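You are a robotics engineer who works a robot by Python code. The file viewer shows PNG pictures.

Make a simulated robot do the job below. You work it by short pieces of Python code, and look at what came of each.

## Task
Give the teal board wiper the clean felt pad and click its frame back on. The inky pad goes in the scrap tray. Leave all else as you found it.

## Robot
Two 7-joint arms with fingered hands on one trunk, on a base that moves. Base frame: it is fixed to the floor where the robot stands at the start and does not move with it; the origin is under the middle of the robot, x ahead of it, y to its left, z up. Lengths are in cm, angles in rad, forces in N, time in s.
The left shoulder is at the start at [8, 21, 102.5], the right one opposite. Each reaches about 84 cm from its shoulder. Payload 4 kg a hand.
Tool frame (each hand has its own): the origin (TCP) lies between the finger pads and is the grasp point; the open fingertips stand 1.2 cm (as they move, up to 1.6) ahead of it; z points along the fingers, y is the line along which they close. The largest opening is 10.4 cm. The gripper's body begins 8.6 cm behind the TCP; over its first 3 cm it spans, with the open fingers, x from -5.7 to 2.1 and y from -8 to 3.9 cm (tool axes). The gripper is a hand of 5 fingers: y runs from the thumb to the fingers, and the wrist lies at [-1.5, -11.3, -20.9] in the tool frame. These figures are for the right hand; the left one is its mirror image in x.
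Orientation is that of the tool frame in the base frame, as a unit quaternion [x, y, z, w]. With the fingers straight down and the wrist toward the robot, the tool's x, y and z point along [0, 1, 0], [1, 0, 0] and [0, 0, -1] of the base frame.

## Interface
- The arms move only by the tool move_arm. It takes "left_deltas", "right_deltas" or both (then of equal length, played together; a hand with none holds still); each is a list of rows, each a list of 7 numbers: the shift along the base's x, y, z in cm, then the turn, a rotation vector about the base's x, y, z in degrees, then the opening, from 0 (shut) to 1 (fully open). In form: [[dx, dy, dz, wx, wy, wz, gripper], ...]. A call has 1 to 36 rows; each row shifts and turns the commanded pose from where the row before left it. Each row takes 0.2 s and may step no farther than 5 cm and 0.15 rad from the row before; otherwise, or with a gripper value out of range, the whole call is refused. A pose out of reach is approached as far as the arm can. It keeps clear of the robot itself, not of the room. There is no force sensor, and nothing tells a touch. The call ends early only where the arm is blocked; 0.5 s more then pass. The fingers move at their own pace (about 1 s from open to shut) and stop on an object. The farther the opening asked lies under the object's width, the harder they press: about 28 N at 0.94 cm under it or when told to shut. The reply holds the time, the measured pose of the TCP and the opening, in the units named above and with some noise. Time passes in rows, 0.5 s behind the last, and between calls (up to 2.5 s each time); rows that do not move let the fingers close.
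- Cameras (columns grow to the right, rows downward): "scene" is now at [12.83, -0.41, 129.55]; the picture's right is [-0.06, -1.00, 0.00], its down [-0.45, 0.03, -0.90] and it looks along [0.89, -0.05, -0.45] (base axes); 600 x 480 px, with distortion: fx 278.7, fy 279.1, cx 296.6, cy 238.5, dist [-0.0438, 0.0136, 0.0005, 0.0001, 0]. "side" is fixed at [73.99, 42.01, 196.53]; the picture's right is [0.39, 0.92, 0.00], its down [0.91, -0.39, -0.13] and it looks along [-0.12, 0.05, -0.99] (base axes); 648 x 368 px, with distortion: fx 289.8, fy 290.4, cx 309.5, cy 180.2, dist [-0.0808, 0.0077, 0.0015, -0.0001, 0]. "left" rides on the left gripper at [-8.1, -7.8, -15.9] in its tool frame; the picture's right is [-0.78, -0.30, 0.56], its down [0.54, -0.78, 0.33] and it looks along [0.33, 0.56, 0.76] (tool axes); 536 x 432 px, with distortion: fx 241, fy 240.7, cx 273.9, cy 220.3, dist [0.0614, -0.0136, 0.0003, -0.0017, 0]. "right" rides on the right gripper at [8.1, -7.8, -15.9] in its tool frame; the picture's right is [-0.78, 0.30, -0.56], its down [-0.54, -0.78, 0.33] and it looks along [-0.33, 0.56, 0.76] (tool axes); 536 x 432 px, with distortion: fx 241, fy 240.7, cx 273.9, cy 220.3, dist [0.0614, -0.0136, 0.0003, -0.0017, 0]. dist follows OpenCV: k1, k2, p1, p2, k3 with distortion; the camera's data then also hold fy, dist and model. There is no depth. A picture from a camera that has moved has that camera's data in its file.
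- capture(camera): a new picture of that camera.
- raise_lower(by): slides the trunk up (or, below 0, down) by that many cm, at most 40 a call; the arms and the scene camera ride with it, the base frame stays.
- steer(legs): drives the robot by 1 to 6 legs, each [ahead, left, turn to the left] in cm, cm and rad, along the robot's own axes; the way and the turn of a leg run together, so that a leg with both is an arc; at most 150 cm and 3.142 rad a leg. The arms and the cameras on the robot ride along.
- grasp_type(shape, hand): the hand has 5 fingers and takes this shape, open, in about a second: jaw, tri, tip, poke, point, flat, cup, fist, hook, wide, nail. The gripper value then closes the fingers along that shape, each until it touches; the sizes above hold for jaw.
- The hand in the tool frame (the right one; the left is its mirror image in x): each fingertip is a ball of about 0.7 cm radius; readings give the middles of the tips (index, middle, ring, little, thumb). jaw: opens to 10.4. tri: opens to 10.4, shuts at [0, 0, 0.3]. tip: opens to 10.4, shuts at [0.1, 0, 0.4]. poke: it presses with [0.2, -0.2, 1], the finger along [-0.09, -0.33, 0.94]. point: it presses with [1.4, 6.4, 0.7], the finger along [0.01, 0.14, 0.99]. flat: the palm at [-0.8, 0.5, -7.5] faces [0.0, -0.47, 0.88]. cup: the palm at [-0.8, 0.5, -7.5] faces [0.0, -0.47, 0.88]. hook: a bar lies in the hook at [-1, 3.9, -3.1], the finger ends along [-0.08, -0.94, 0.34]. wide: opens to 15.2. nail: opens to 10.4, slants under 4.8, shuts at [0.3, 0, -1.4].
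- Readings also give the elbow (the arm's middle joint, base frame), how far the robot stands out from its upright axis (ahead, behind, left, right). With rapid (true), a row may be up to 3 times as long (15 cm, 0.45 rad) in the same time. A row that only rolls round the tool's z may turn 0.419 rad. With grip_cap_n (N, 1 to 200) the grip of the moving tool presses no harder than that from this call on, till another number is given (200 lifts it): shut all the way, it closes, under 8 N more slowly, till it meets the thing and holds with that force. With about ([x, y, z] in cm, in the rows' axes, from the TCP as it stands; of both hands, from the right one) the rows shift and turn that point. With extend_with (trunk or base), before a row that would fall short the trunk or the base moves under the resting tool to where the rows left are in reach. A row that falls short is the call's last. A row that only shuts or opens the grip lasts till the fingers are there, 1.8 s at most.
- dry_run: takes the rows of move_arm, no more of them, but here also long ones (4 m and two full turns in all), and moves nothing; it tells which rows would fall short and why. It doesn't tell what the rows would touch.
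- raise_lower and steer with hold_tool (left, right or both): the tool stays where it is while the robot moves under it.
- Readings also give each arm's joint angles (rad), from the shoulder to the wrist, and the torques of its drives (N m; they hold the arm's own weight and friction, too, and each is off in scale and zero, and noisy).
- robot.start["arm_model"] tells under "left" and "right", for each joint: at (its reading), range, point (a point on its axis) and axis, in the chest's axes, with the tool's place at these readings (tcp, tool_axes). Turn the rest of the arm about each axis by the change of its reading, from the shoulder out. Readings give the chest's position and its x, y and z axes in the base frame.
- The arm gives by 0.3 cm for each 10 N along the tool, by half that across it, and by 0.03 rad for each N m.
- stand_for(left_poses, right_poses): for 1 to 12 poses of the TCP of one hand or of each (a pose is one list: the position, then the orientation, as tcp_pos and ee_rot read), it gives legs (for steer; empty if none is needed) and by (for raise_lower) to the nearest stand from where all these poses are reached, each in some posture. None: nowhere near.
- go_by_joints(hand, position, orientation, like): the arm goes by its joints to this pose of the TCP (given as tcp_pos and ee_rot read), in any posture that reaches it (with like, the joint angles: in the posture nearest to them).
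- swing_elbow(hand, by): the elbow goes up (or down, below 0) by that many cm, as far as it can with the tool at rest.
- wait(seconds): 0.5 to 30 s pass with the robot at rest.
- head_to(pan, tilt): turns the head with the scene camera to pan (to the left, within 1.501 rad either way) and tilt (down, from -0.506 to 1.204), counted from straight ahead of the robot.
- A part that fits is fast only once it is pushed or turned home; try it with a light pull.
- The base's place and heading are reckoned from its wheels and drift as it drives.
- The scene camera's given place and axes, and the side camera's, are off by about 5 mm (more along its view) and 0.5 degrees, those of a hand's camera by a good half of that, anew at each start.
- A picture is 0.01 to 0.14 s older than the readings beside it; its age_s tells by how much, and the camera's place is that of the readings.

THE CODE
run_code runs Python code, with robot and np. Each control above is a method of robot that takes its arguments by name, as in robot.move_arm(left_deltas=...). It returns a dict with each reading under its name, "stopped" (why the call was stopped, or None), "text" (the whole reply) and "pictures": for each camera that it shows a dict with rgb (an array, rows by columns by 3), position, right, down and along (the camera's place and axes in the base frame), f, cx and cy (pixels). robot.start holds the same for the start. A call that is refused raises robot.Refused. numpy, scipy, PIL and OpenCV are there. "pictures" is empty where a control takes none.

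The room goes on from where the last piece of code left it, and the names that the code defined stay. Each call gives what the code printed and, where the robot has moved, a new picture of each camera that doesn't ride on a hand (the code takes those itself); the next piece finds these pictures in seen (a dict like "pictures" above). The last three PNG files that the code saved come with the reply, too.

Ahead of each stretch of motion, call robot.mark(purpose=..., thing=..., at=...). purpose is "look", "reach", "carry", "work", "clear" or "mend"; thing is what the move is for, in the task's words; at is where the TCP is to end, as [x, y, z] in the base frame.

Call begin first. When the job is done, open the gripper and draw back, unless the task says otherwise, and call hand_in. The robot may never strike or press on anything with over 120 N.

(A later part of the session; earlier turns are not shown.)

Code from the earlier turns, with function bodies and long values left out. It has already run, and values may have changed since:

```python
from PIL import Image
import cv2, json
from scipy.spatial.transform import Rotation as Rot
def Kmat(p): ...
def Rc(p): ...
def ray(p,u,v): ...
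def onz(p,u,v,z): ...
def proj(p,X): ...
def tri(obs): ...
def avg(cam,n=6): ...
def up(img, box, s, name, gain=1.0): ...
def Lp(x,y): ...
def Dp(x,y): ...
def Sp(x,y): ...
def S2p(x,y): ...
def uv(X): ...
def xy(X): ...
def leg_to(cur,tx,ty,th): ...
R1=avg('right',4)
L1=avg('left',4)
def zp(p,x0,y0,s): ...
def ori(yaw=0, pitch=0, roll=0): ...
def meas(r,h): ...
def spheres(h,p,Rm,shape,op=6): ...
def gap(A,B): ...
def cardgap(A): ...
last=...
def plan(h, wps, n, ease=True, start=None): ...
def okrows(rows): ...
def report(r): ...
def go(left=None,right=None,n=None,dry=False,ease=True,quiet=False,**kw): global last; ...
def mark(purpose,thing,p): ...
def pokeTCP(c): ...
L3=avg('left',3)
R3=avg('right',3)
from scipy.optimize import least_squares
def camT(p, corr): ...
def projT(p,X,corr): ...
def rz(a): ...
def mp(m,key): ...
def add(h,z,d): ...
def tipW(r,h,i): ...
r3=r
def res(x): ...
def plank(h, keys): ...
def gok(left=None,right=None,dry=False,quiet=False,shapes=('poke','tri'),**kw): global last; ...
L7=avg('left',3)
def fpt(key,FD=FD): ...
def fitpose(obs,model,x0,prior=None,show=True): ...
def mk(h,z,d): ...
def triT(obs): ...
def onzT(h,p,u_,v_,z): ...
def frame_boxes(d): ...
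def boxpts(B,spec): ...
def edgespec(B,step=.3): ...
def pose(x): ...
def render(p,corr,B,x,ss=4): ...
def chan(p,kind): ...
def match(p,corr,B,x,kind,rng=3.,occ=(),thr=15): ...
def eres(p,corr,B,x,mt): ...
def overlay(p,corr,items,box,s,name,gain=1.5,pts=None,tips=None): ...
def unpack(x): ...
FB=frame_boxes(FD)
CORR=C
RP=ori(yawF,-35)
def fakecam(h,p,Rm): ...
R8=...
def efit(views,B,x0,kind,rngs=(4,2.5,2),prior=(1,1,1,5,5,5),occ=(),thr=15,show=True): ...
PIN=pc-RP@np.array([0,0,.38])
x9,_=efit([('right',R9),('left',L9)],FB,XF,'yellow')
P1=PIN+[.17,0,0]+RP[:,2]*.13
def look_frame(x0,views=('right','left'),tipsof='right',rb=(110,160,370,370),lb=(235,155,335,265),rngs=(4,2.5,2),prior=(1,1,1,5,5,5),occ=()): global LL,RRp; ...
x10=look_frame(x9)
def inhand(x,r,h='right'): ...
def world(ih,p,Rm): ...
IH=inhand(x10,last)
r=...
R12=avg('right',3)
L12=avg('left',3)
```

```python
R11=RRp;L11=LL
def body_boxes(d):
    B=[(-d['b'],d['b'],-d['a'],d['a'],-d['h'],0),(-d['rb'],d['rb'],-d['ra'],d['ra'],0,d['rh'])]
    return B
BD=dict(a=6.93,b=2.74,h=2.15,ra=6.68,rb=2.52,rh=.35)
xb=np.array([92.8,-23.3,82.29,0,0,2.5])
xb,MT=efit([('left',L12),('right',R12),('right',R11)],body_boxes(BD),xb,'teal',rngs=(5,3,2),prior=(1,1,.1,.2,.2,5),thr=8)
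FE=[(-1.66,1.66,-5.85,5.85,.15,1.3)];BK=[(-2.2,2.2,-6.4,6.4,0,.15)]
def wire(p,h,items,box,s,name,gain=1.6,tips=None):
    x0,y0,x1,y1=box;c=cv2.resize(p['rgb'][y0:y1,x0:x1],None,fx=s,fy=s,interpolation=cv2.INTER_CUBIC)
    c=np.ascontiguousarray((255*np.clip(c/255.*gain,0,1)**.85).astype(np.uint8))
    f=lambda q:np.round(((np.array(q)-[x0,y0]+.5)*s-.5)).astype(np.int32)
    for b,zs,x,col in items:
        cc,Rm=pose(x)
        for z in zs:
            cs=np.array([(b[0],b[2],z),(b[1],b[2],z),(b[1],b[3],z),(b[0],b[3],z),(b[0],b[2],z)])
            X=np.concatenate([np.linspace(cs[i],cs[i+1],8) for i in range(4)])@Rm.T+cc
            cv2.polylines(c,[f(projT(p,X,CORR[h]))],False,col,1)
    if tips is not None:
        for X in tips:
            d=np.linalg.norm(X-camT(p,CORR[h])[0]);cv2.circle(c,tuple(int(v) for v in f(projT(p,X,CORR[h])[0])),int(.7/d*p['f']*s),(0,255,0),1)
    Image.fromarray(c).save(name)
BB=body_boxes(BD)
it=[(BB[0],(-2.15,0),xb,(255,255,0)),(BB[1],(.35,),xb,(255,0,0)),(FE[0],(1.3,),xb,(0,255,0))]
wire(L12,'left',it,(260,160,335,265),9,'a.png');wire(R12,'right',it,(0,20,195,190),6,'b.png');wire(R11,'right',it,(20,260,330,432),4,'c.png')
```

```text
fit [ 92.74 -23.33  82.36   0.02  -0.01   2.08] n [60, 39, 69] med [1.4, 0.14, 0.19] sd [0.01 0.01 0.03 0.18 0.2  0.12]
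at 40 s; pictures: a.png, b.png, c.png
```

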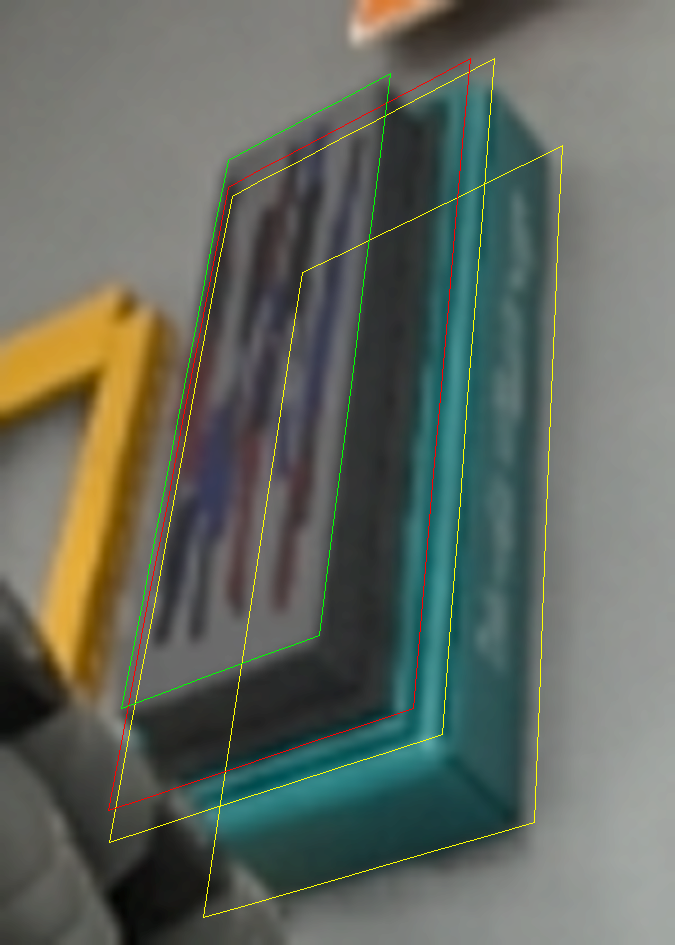

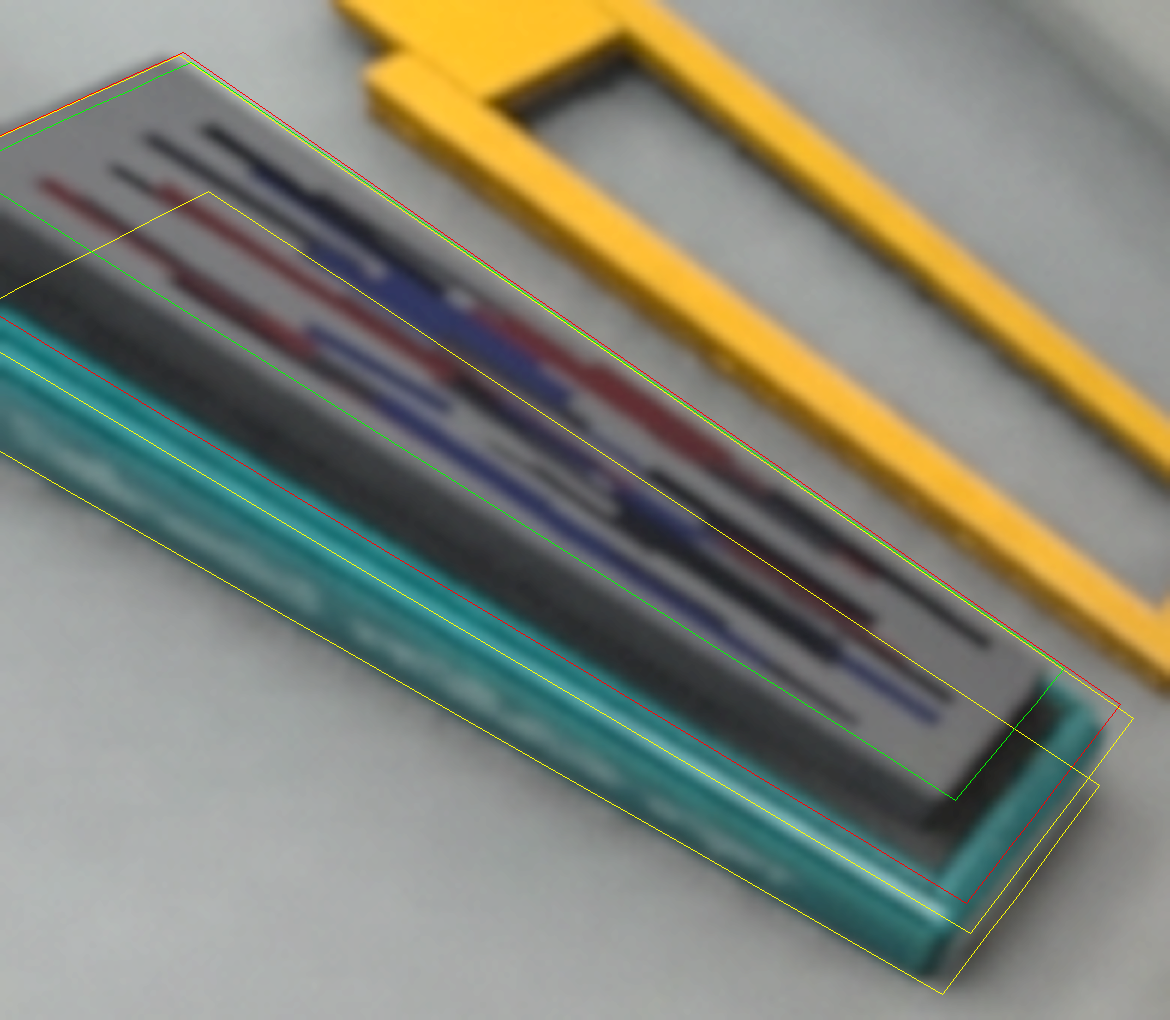

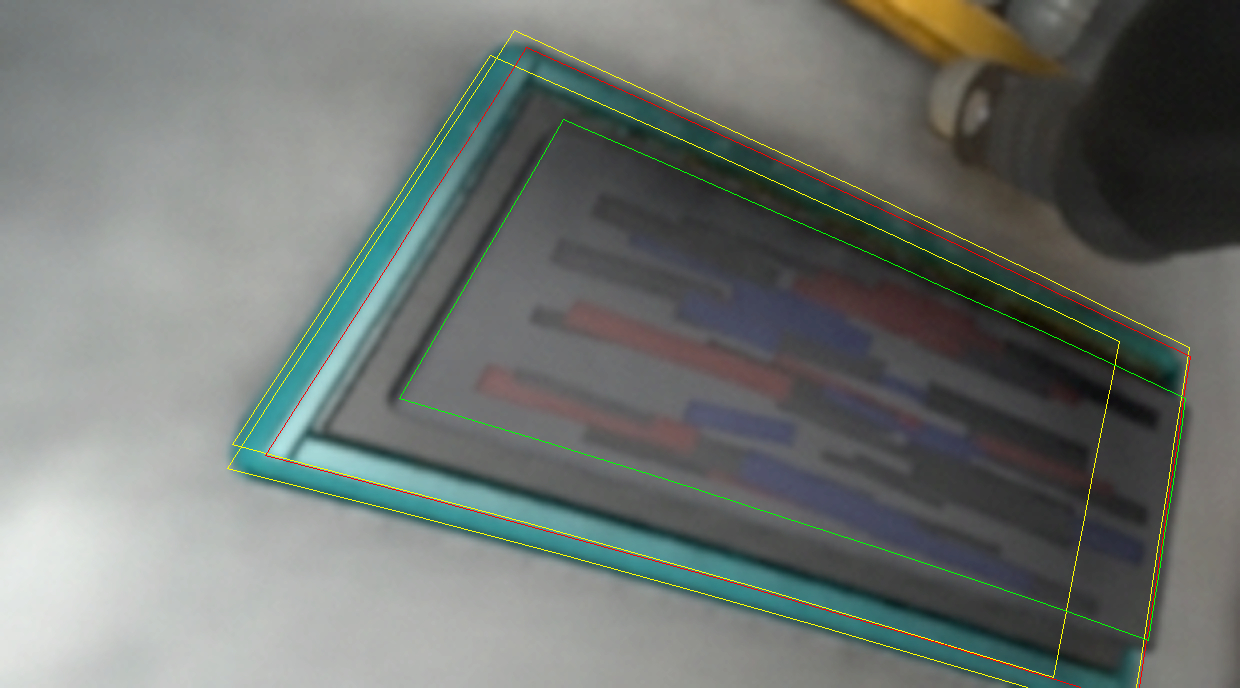

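```python
mark("reach","inky pad",[92.6,-23.3,83.6])
r=robot.grasp_type(shape='wide',hand='left');last=r;print(r['left_gripper_width'],r['left_fingertips'])
RW=ori(-90+2.3,0)
kl=[(5,[91.5,-19.5,89],ori(-82,6),.95),(9,[92.65,-23.3,86.2],RW,.88)]
gok(left=kl,dry=True,shapes=('wide','tri'))
r=gok(left=kl)
L13=avg('left',2);R13=avg('right',2)
tp=[tipW(r,'left',i) for i in range(5)];print(np.array(tp))
wire(L13,'left',it,(170,120,440,420),3,'a.png',tips=tp);wire(R13,'right',it,(0,0,260,200),4,'b.png',tips=tp)
```

```text
14.7 [[-0.55, 8.07, -1.33], [1.09, 7.66, -0.94], [2.7, 7.53, -1.2], [4.68, 7.09, -2.93], [-0.08, -8.16, -1.19]]
every row is in reach
[(20.8, 5.46), (19.94, 5.53), (17.71, 6.07), (15.21, 7.11), (12.9, 8.06), (11.22, 7.79), (10.08, 7.76), (9.01, 7.8), (8.31, 7.95), (7.91, 8.16)]
left pos [ 92.47 -23.5   86.28] err [-0.18 -0.2   0.08] rot err [-0.02 -0.11 -0.03] w 13.82 elbow [ 68.01   3.89 106.32]
   tips [[-0.63, 7.36, -0.69], [1.11, 7.52, -0.65], [2.62, 7.36, -0.93], [4.25, 6.77, -2.63], [0.01, -6.95, -0.42]] 
   q [0.07, 1.11, -0.986, 0.724, 1.412, -1.239, -1.114] tau [-1.01, 14.6, 3.97, 4.74, 0.81, 0.4, 0.08]
right pos [ 84.86 -41.08  88.99] err [-0.14 -0.08 -0.01] rot err [-0.09 -0.07  0.26] w 5.15 elbow [ 51.56 -28.74  94.87]
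   tips [[0.91, 3.33, 0.37], [-0.98, 3.5, 0.33], [-2.43, -0.69, -5.62], [-3.64, -0.79, -6.17], [-0.1, -3.42, 0.27]] 
   q [-0.812, 0.585, 1.115, 1.838, -0.279, -1.466, -0.473] tau [-0.3, 8.07, -2.39, 4.96, 0.4, 0.65, 0.0]
t 43.2 stopped None chest [ 34.03 -20.18 120.31]
[[ 92.13 -30.88  86.97]
 [ 93.87 -30.97  86.94]
 [ 95.37 -30.75  87.22]
 [ 96.98 -30.09  88.92]
 [ 92.2  -16.55  86.7 ]]
at 43 s; pictures: scene, side, a.png, b.png
```

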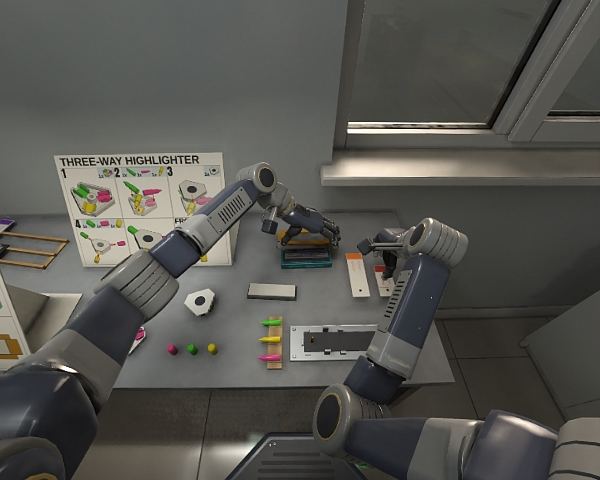

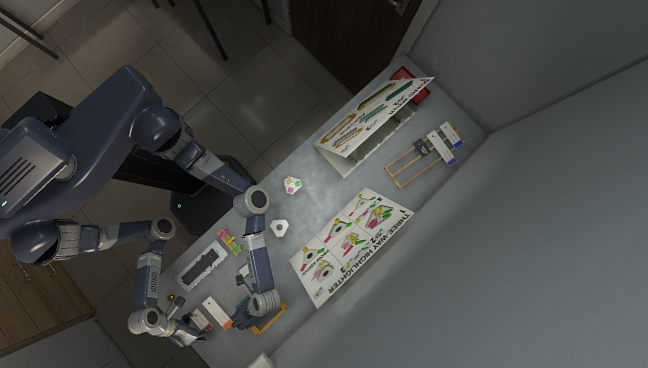

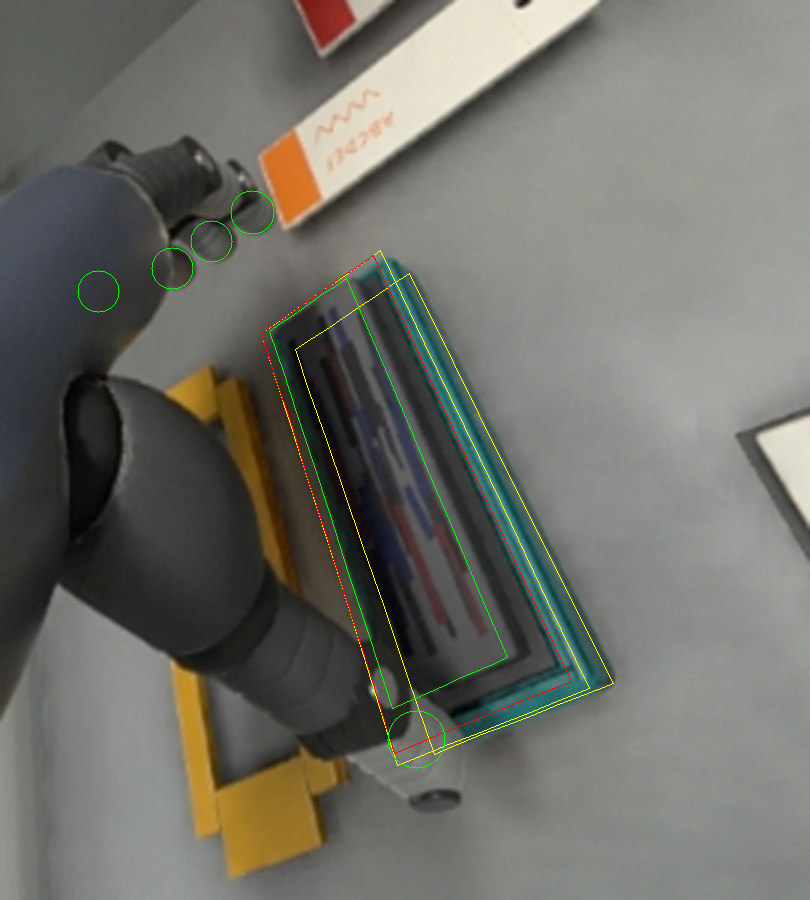

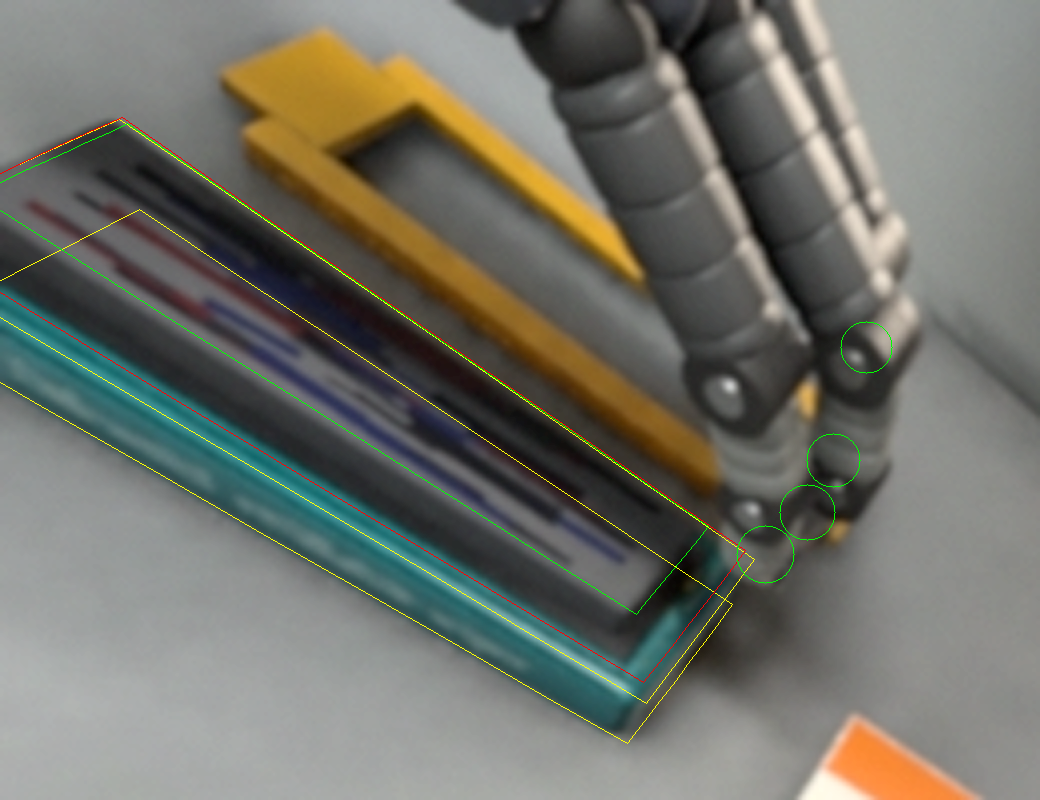

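```python
def onplane(h,p,u_,v_,r,hand,xv):
    pp,Rm=meas(r,hand)
    s=least_squares(lambda Y:projT(p,pp+Rm@np.array([xv,Y[0],Y[1]]),CORR[h])[0]-[u_,v_],[-4,-1.]);return s.x
r13=r
z=zp(L13,170,120,3)
print('wide 13.8: IP',onplane('left',*z(384,686),r13,'left',-.95),'tip',onplane('left',*z(425,765),r13,'left',0))
print('open 7.85: IP',onplane('left',L3,660/2,368/2,r3,'right',.95),'tip',onplane('left',L3,682/2,396/2,r3,'right',0))
print('open 10.4: IP',onplane('left',L1,607/2,660/2,r3,'left',-.95) if 0 else '')
z=zp(R13,0,0,4)
print('index: PIP',onplane('right',*z(725,393),r13,'left',-1.55),'DIP',onplane('right',*z(750,514),r13,'left',-1.4),'tip',onplane('right',*z(765,553),r13,'left',-.63))
up(L13['rgb'],(260,310,350,410),9,'a.png',1.8)
S13=avg('scene',3);up(S13['rgb'],(260,200,350,275),12,'b.png',2.0)
```

```text
wide 13.8: IP [-6.17 -2.75] tip [-7.4  -0.42]
open 7.85: IP [-5.02 -1.91] tip [-4.69  0.44]
open 10.4: IP 
index: PIP [ 5.85 -4.56] DIP [ 6.91 -2.3 ] tip [ 7.35 -0.72]
at 43 s; pictures: a.png, b.png
```

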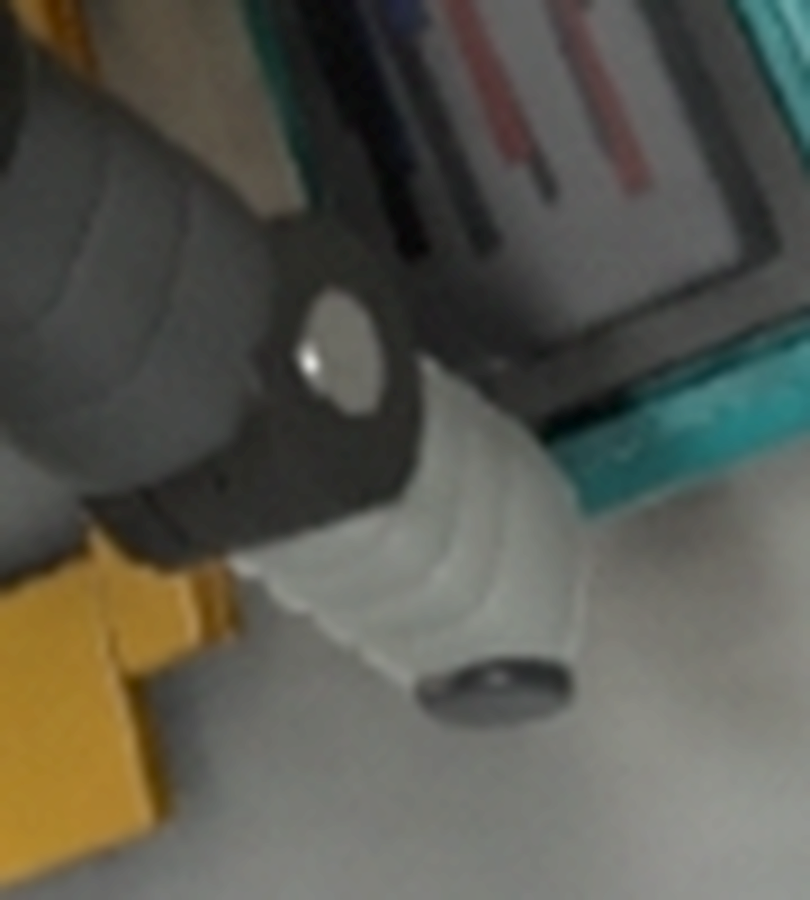

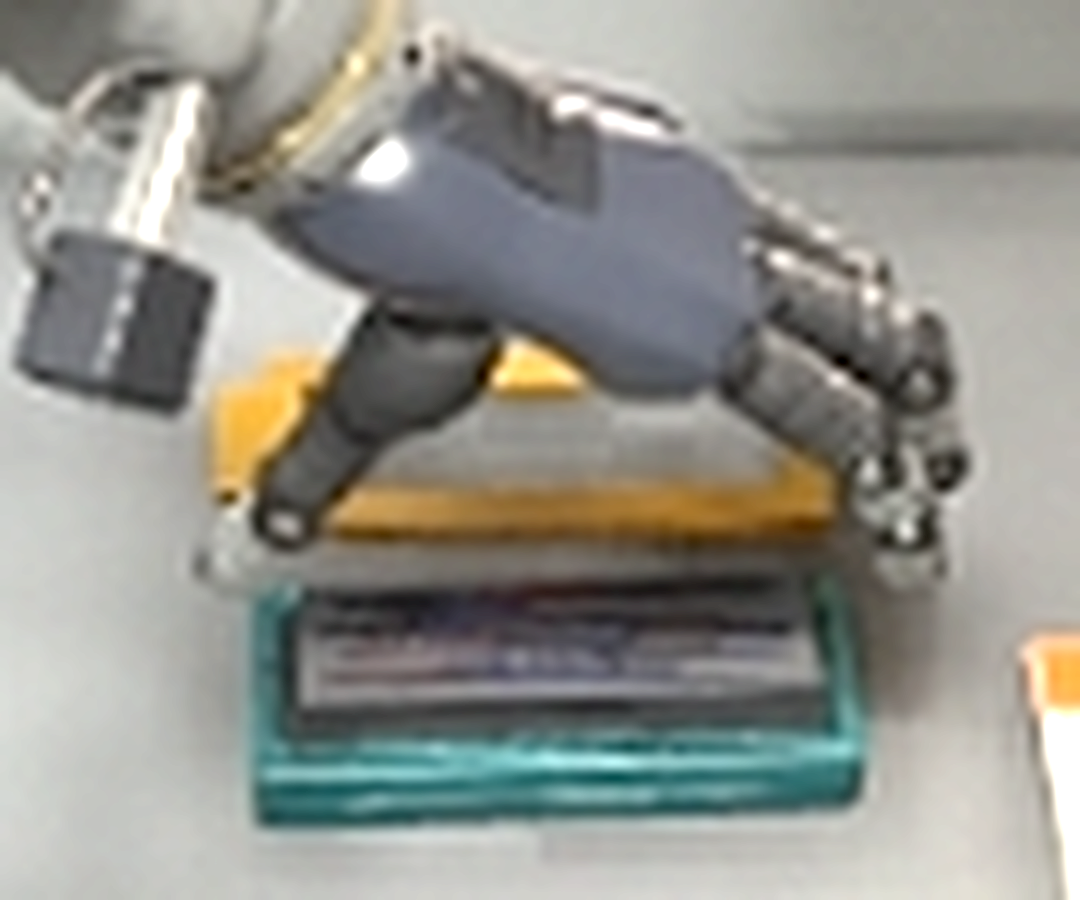

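```python
RW=ori(-90+2.3,-.5)
r=gok(left=[(4,[92.7,-23.1,83.35],RW,.88),(5,[92.7,-23.1,83.35],RW,.70),(6,[92.7,-23.1,83.35],RW,.70)],grip_cap_n=4)
L14=avg('left',2);R14=avg('right',2)
tp=[tipW(r,'left',i) for i in range(5)];print(np.array(tp))
wire(L14,'left',it[2:],(200,130,410,400),4,'a.png',tips=tp);wire(R14,'right',it[2:],(0,0,260,200),4,'b.png',tips=tp)
```

```text
left pos [ 92.64 -23.16  83.39] err [-0.06 -0.06  0.04] rot err [ 0.08  0.   -0.03] w 10.63 elbow [ 67.5    3.4  105.61]
   tips [[-0.59, 6.47, 0.02], [1.17, 6.41, 0.1], [2.69, 5.76, -0.02], [4.24, 5.35, -1.62], [0.01, -6.62, -0.12]] 
   q [0.042, 1.084, -0.977, 0.654, 1.407, -1.204, -1.173] tau [-1.64, 13.93, 3.08, 3.87, 0.64, 0.25, -0.02]
right pos [ 84.85 -41.07  89.  ] err [-0.15 -0.07  0.  ] rot err [-0.09 -0.07  0.26] w 5.15 elbow [ 51.56 -28.74  94.87]
   tips [[0.91, 3.33, 0.37], [-0.98, 3.5, 0.33], [-2.43, -0.69, -5.62], [-3.64, -0.79, -6.17], [-0.1, -3.42, 0.27]] 
   q [-0.812, 0.585, 1.115, 1.838, -0.279, -1.466, -0.473] tau [0.08, 7.87, -2.5, 4.77, 0.36, 0.7, 0.02]
t 45.7 stopped None chest [ 33.98 -20.17 120.32]
[[ 92.31 -29.65  83.3 ]
 [ 94.07 -29.52  83.22]
 [ 95.56 -28.81  83.35]
 [ 97.09 -28.35  84.96]
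 [ 92.39 -16.54  83.58]]
at 46 s; pictures: scene, side, a.png, b.png
```

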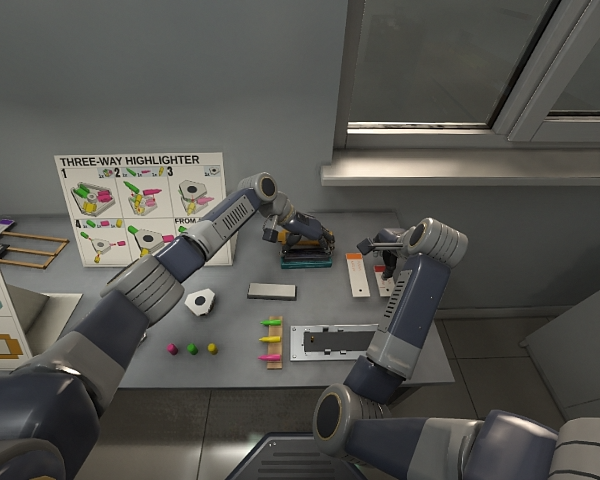

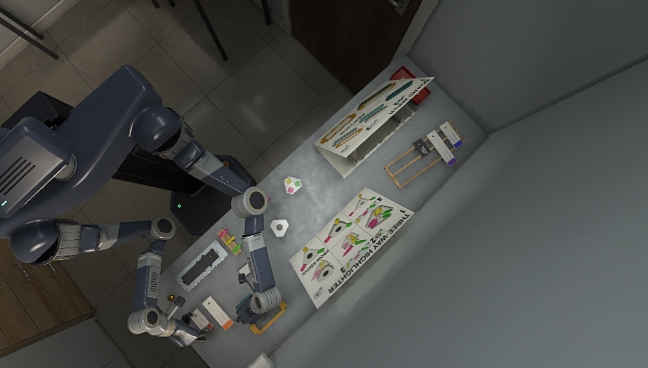

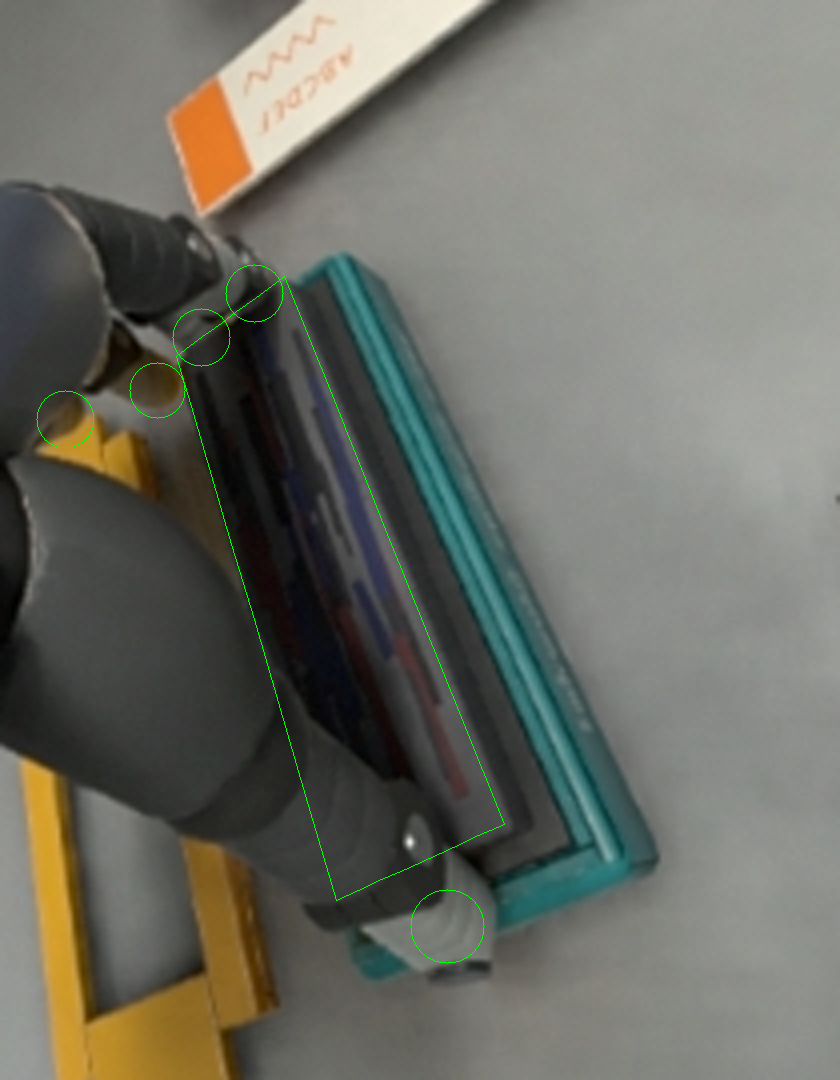

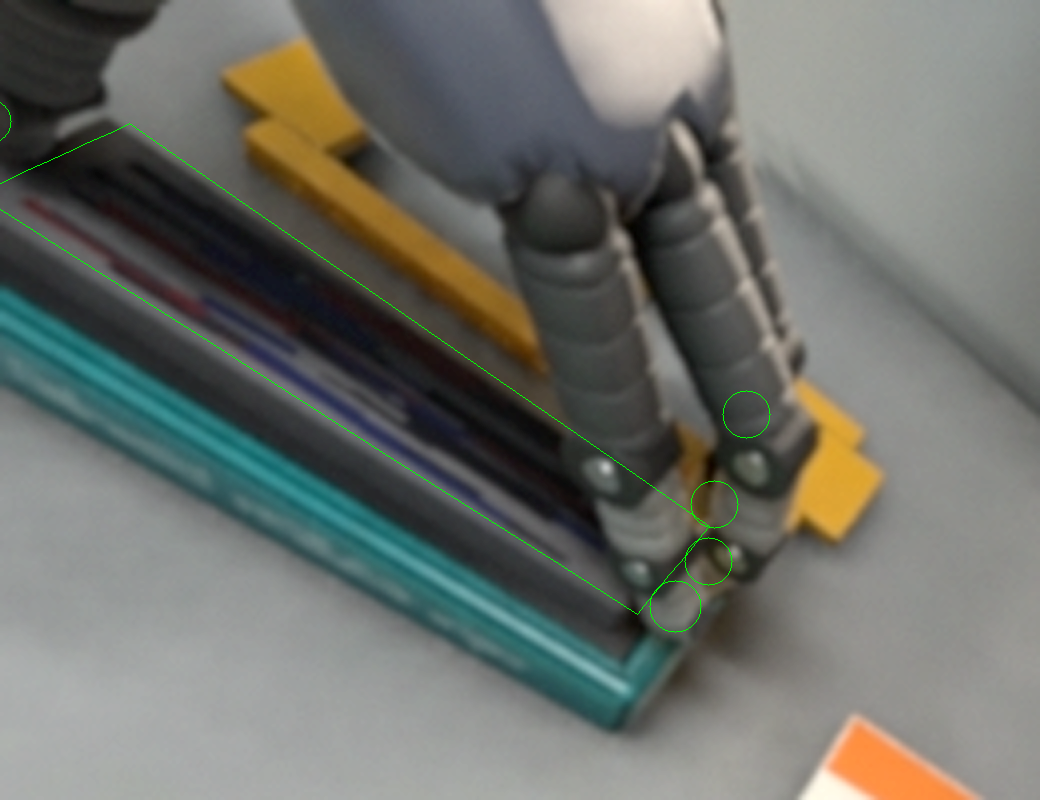

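```python
mark("carry","inky pad",[92.6,-23.1,84.4])
r=gok(left=[(3,[92.7,-23.1,84.3],RW,.70)])
L15=avg('left',1);R15=avg('right',1)
tp=[tipW(r,'left',i) for i in range(5)];print(np.array(tp))
up(L15['rgb'],(200,130,410,400),4,'a.png',1.6);up(R15['rgb'],(0,0,260,200),4,'b.png',1.6)
```

```text
left pos [ 92.57 -23.14  84.3 ] err [-0.13 -0.04  0.  ] rot err [-0.03  0.02 -0.03] w 10.63 elbow [ 67.64   3.72 105.68]
   tips [[-0.54, 6.22, 0.08], [1.11, 6.26, 0.12], [2.69, 5.76, -0.02], [4.3, 5.47, -1.79], [0.06, -6.73, -0.03]] 
   q [0.052, 1.089, -0.977, 0.682, 1.4, -1.218, -1.152] tau [-1.0, 15.23, 3.74, 4.82, 0.86, 0.28, 0.1]
right pos [ 84.87 -41.08  89.  ] err [-0.13 -0.08  0.  ] rot err [-0.09 -0.07  0.26] w 5.15 elbow [ 51.56 -28.74  94.87]
   tips [[0.91, 3.33, 0.37], [-0.98, 3.5, 0.33], [-2.43, -0.69, -5.62], [-3.64, -0.79, -6.17], [-0.1, -3.42, 0.27]] 
   q [-0.812, 0.585, 1.115, 1.838, -0.279, -1.468, -0.473] tau [-0.28, 7.64, -2.37, 4.74, 0.39, 0.7, 0.02]
t 46.7 stopped None chest [ 34.02 -20.19 120.31]
[[ 92.27 -29.38  84.17]
 [ 93.92 -29.35  84.13]
 [ 95.48 -28.79  84.27]
 [ 97.08 -28.45  86.04]
 [ 92.36 -16.41  84.39]]
at 47 s; pictures: scene, side, a.png, b.png
```

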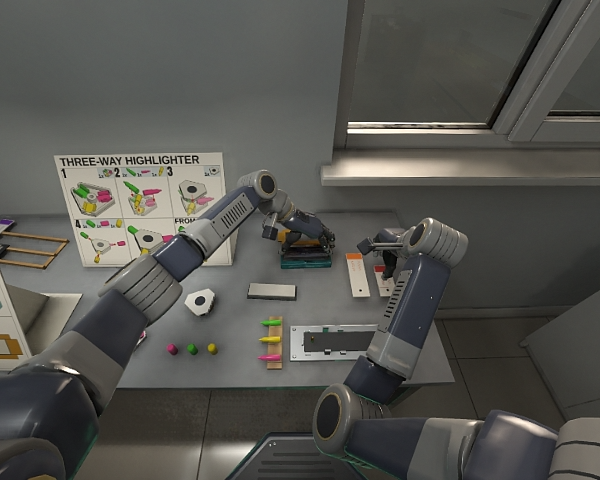

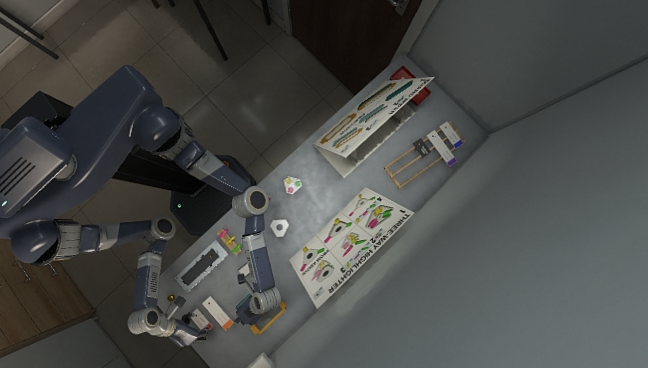

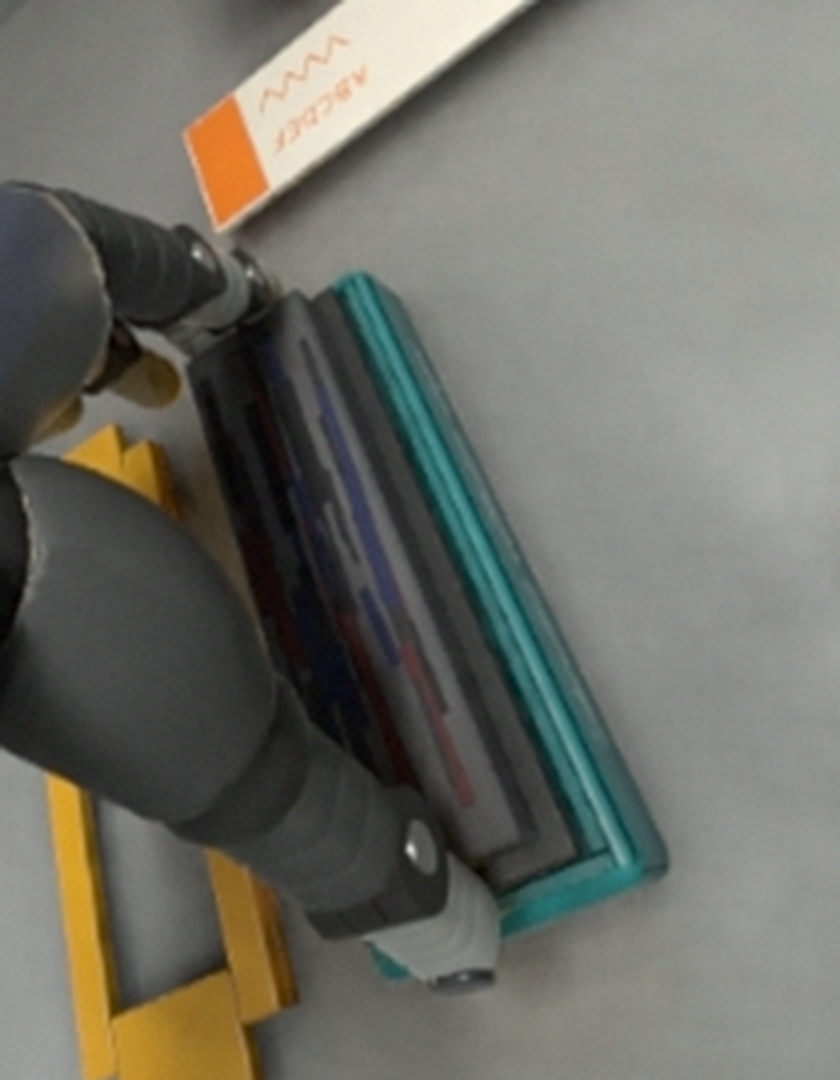

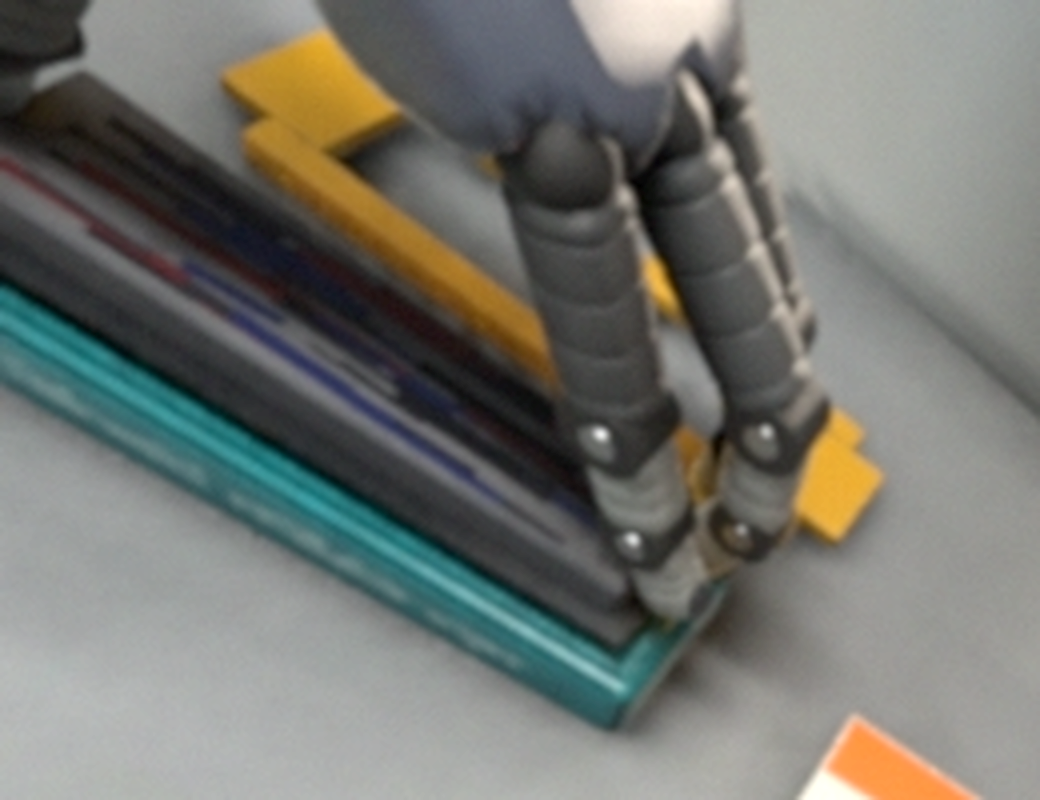

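```python
def shift(A,B,box):
    x0,y0,x1,y1=box
    a=cv2.GaussianBlur(A['rgb'].astype(np.float32).mean(2),(0,0),.8);b=cv2.GaussianBlur(B['rgb'].astype(np.float32).mean(2),(0,0),.8)
    w=np.array([[1,0,x0],[0,1,y0]],np.float32)
    cc,w=cv2.findTransformECC(a[y0:y1,x0:x1].copy(),b,w,cv2.MOTION_TRANSLATION,(3,100,1e-5),None,1);return w[:,2]-[x0,y0],round(cc,3)
q=robot.capture(camera='left');print(q['text'][:200]);L16=q['pictures']['left'];R16=avg('right',1)
print(shift(L15,L16,(265,220,285,255)),shift(L15,L16,(300,295,322,335)),shift(R15,R16,(10,35,60,75)),shift(R15,R16,(100,95,135,130)))
r=robot.wait(seconds=2.0);print(r['t'],r['left_fingertips'])
L17=avg('left',1);R17=avg('right',1)
print(shift(L15,L17,(265,220,285,255)),shift(L15,L17,(300,295,322,335)),shift(R15,R17,(10,35,60,75)),shift(R15,R17,(100,95,135,130)))
```

```text
taken
(array([ 0.01, -0.05]), 1.0) (array([0.01, 0.02]), 0.999) (array([0.01, 0.03]), 1.0) (array([-0.01,  0.01]), 1.0)
48.7 [[-0.54, 6.22, 0.08], [1.13, 6.42, 0.1], [2.69, 5.76, -0.02], [4.33, 5.53, -1.83], [0.06, -6.73, -0.03]]
(array([-0.24, -0.27]), 0.998) (array([-0.24,  1.78]), 0.983) (array([ 0.  , -1.38]), 0.994) (array([-0.11, -0.51]), 0.998)
at 49 s; pictures: scene, side
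```

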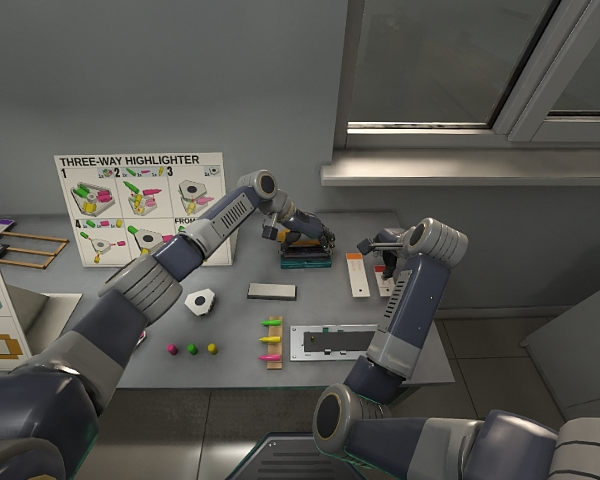

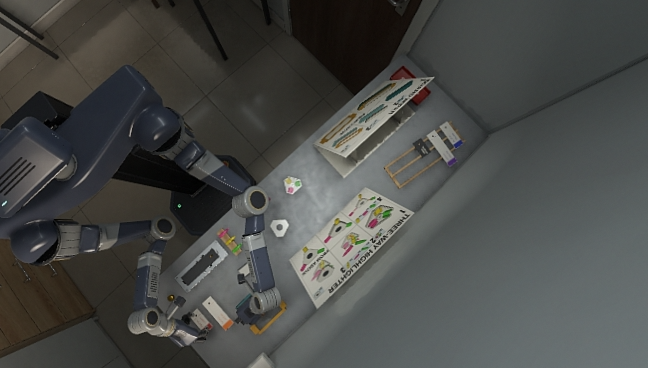

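```python
def pair(A,B,box,s,name,gain=1.8):
    x0,y0,x1,y1=box
    up(np.concatenate([A['rgb'][y0:y1,x0:x1],B['rgb'][y0:y1,x0:x1]],1),(0,0,2*(x1-x0),y1-y0),s,name,gain)
pair(L15,L17,(270,300,370,395),7,'a.png');pair(L15,L17,(230,175,320,255),7,'b.png');pair(R15,R17,(0,0,90,90),7,'c.png')
print(shift(L15,L17,(300,352,326,380)),shift(L15,L17,(335,300,365,355)),shift(L15,L17,(245,150,290,185)),shift(L15,L17,(308,318,322,334)),shift(L15,L17,(322,325,338,348)))
print(L15['position'],L17['position'])
```

```text
(array([0.51, 0.96]), 0.764) (array([-0.09, -0.33]), 0.99) (array([-0.01, -0.32]), 0.999) (array([-0.4 ,  1.49]), 0.979) (array([-0.94,  0.21]), 0.99)
[ 84.5   14.11 100.25] [ 84.51  14.12 100.24]
at 49 s; pictures: a.png, b.png, c.png
```

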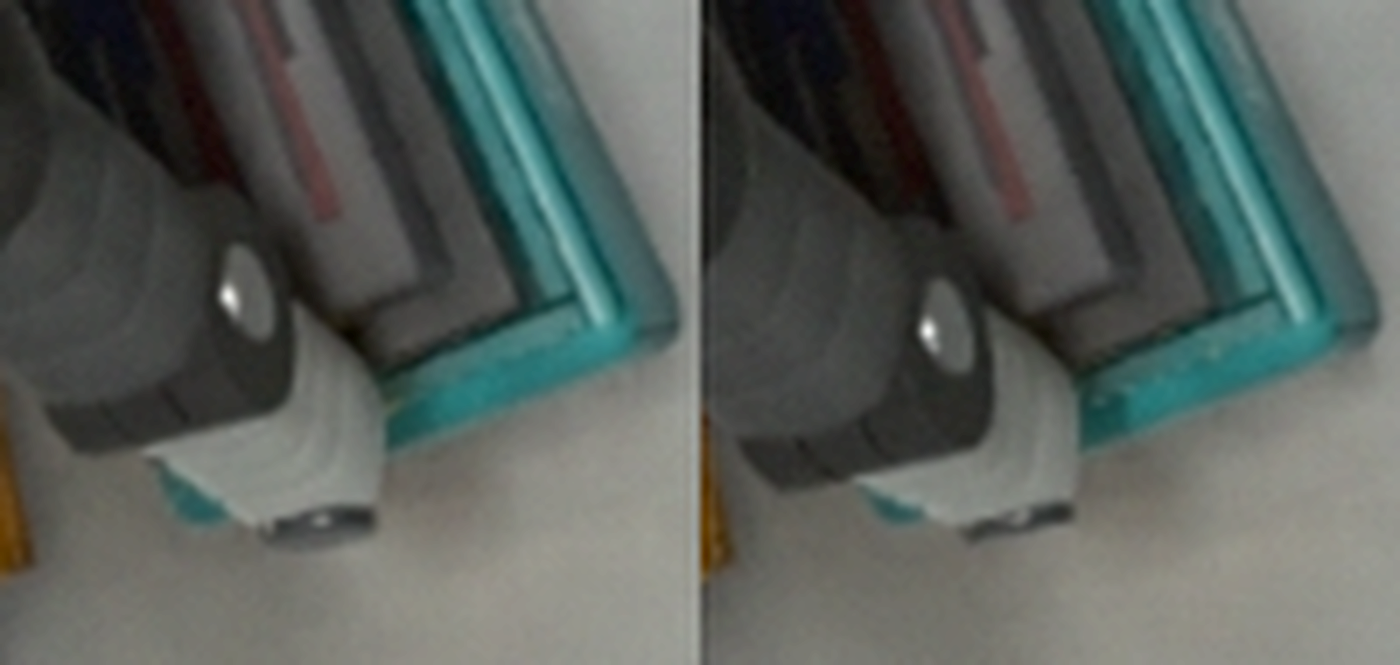

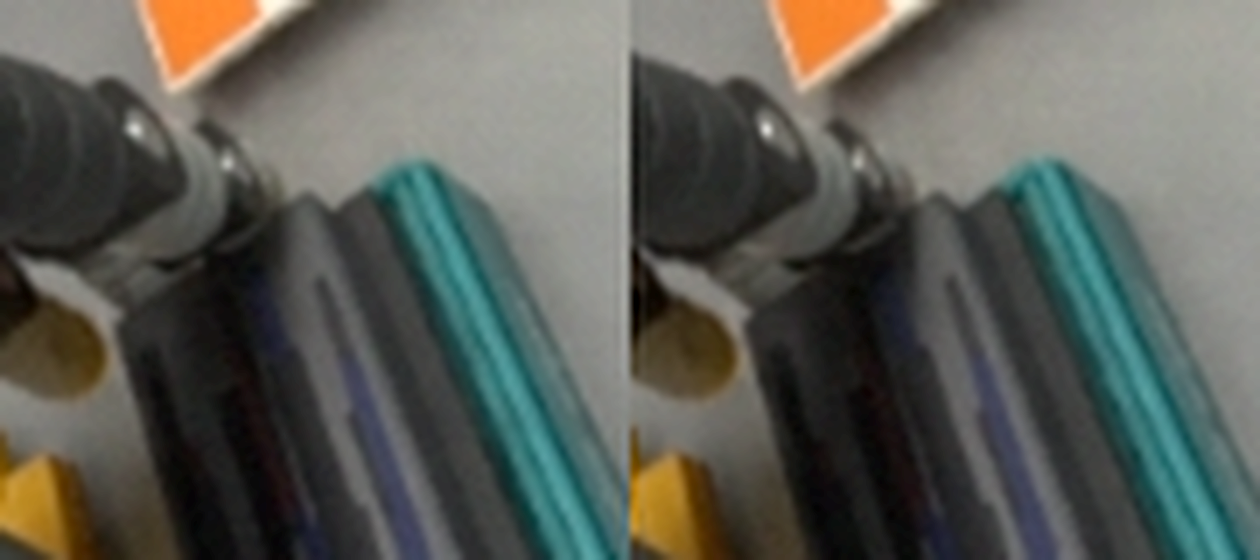

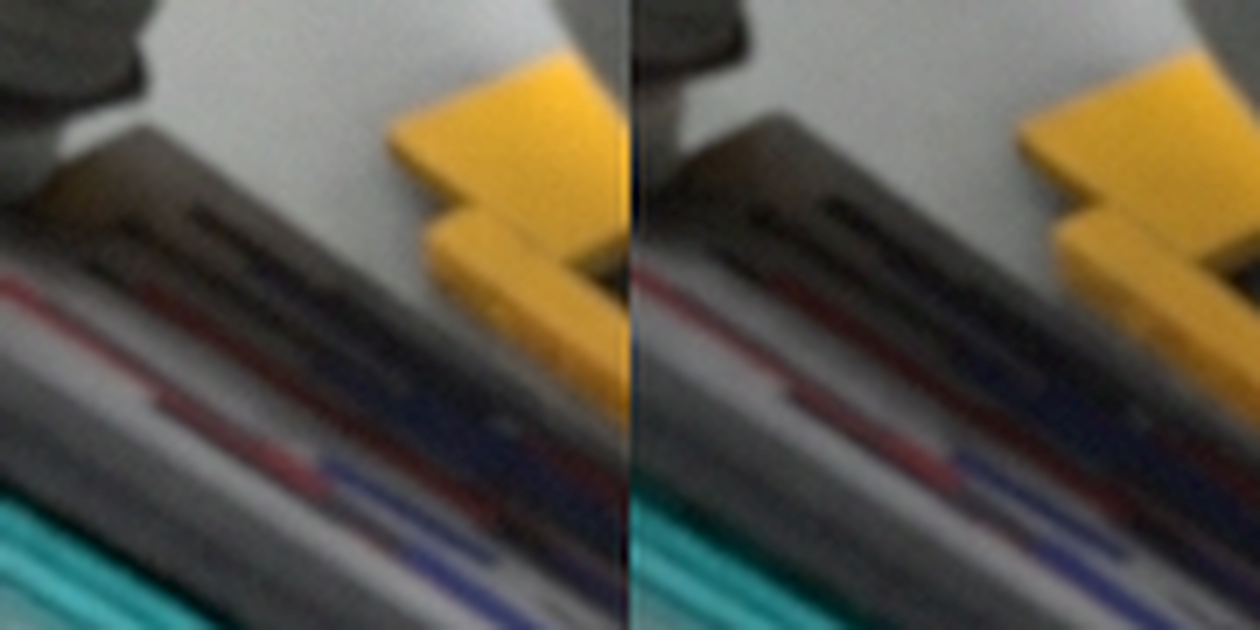

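```python
def pad_felt(d): return [(-d['fw'],d['fw'],-d['fl'],d['fl'],d['bt'],d['h'])]
def pad_back(d): return [(-d['bw'],d['bw'],-d['bl'],d['bl'],0,d['bt'])]
PD=dict(fw=1.66,fl=5.85,h=1.35,bw=2.15,bl=6.35,bt=.15)
print([onzT('left',L7,x/2,y/2,81.5) for x,y in [(817,505),(890,479),(968,781)]])
xp=np.array([82.2,-14.3,80.12,0,0,-3.])
VP=[('left',L7),('left',L3),('right',R3),('right',R1),('left',L12),('right',R8),('left',L1)]
xp,_=efit(VP,pad_felt(PD),xp,'white',rngs=(8,5,3),prior=(1,1,.1,.1,.1,5))
pk=list(PD);yy=np.r_[[PD[k] for k in pk],xp,np.zeros(6*len(VP))]
for rng in (3,2):
    d=dict(zip(pk,yy[:6]));x=yy[6:12];dv=yy[12:].reshape(-1,6)
    M1=[match(p,CORR[h]+dv[i],pad_felt(d),x,'white',rng,thr=25) for i,(h,p) in enumerate(VP)]
    M2=[match(p,CORR[h]+dv[i],pad_back(d),x,'dark',rng,occ=[(pad_felt(d),x)],thr=12) for i,(h,p) in enumerate(VP)]
    def f(y):
        d=dict(zip(pk,y[:6]));x=y[6:12];dv=y[12:].reshape(-1,6)
        e=np.concatenate([eres(p,CORR[h]+dv[i],pad_felt(d),x,M1[i]) for i,(h,p) in enumerate(VP)]+[eres(p,CORR[h]+dv[i],pad_back(d),x,M2[i]) for i,(h,p) in enumerate(VP)])
        return np.r_[np.sign(e)*np.sqrt(np.log1p((e/.5)**2))*.5,(dv/np.array([.06,.06,.06,.1,.1,.1])).ravel(),x[3:5]/.1,(x[2]-80.12)/.1,(d['bt']-.15)/.1]
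    s=least_squares(f,yy);yy=s.x
PD=dict(zip(pk,yy[:6]));XP=yy[6:12];print({k:round(float(v),3) for k,v in PD.items()},XP,[len(m) for m in M1],[len(m) for m in M2],np.median(np.abs(s.fun)))
dv=yy[12:].reshape(-1,6)
overlay(L7,CORR['left']+dv[0],[(pad_felt(PD),XP,(255,0,0)),(pad_back(PD),XP,(0,255,0))],(395,230,536,405),5,'a.png',gain=1.2)
overlay(R3,CORR['right']+dv[2],[(pad_felt(PD),XP,(255,0,0)),(pad_back(PD),XP,(0,255,0))],(0,280,130,420),6,'b.png',gain=1.2)
```

```text
[array([ 83.83, -20.17,  81.5 ]), array([ 80.43, -19.97,  81.5 ]), array([84.51, -8.54, 81.5 ])]
fit [ 82.5  -14.28  80.24   0.    -0.    -3.59] n [113, 58, 49, 80, 91, 43, 32] med [0.19, 0.32, 0.21, 0.72, 1.25, 2.36, 0.9] sd [0.01 0.01 0.03 0.1  0.1  0.1 ]
{'fw': 1.68, 'fl': 5.895, 'h': 1.35, 'bw': 2.116, 'bl': 6.338, 'bt': 0.113} [ 82.52 -14.33  80.07  -0.02   0.05  -3.4 ] [113, 57, 59, 51, 59, 39, 18] [175, 56, 87, 79, 67, 47, 41] 0.11681620017226221
at 49 s; pictures: a.png, b.png
```

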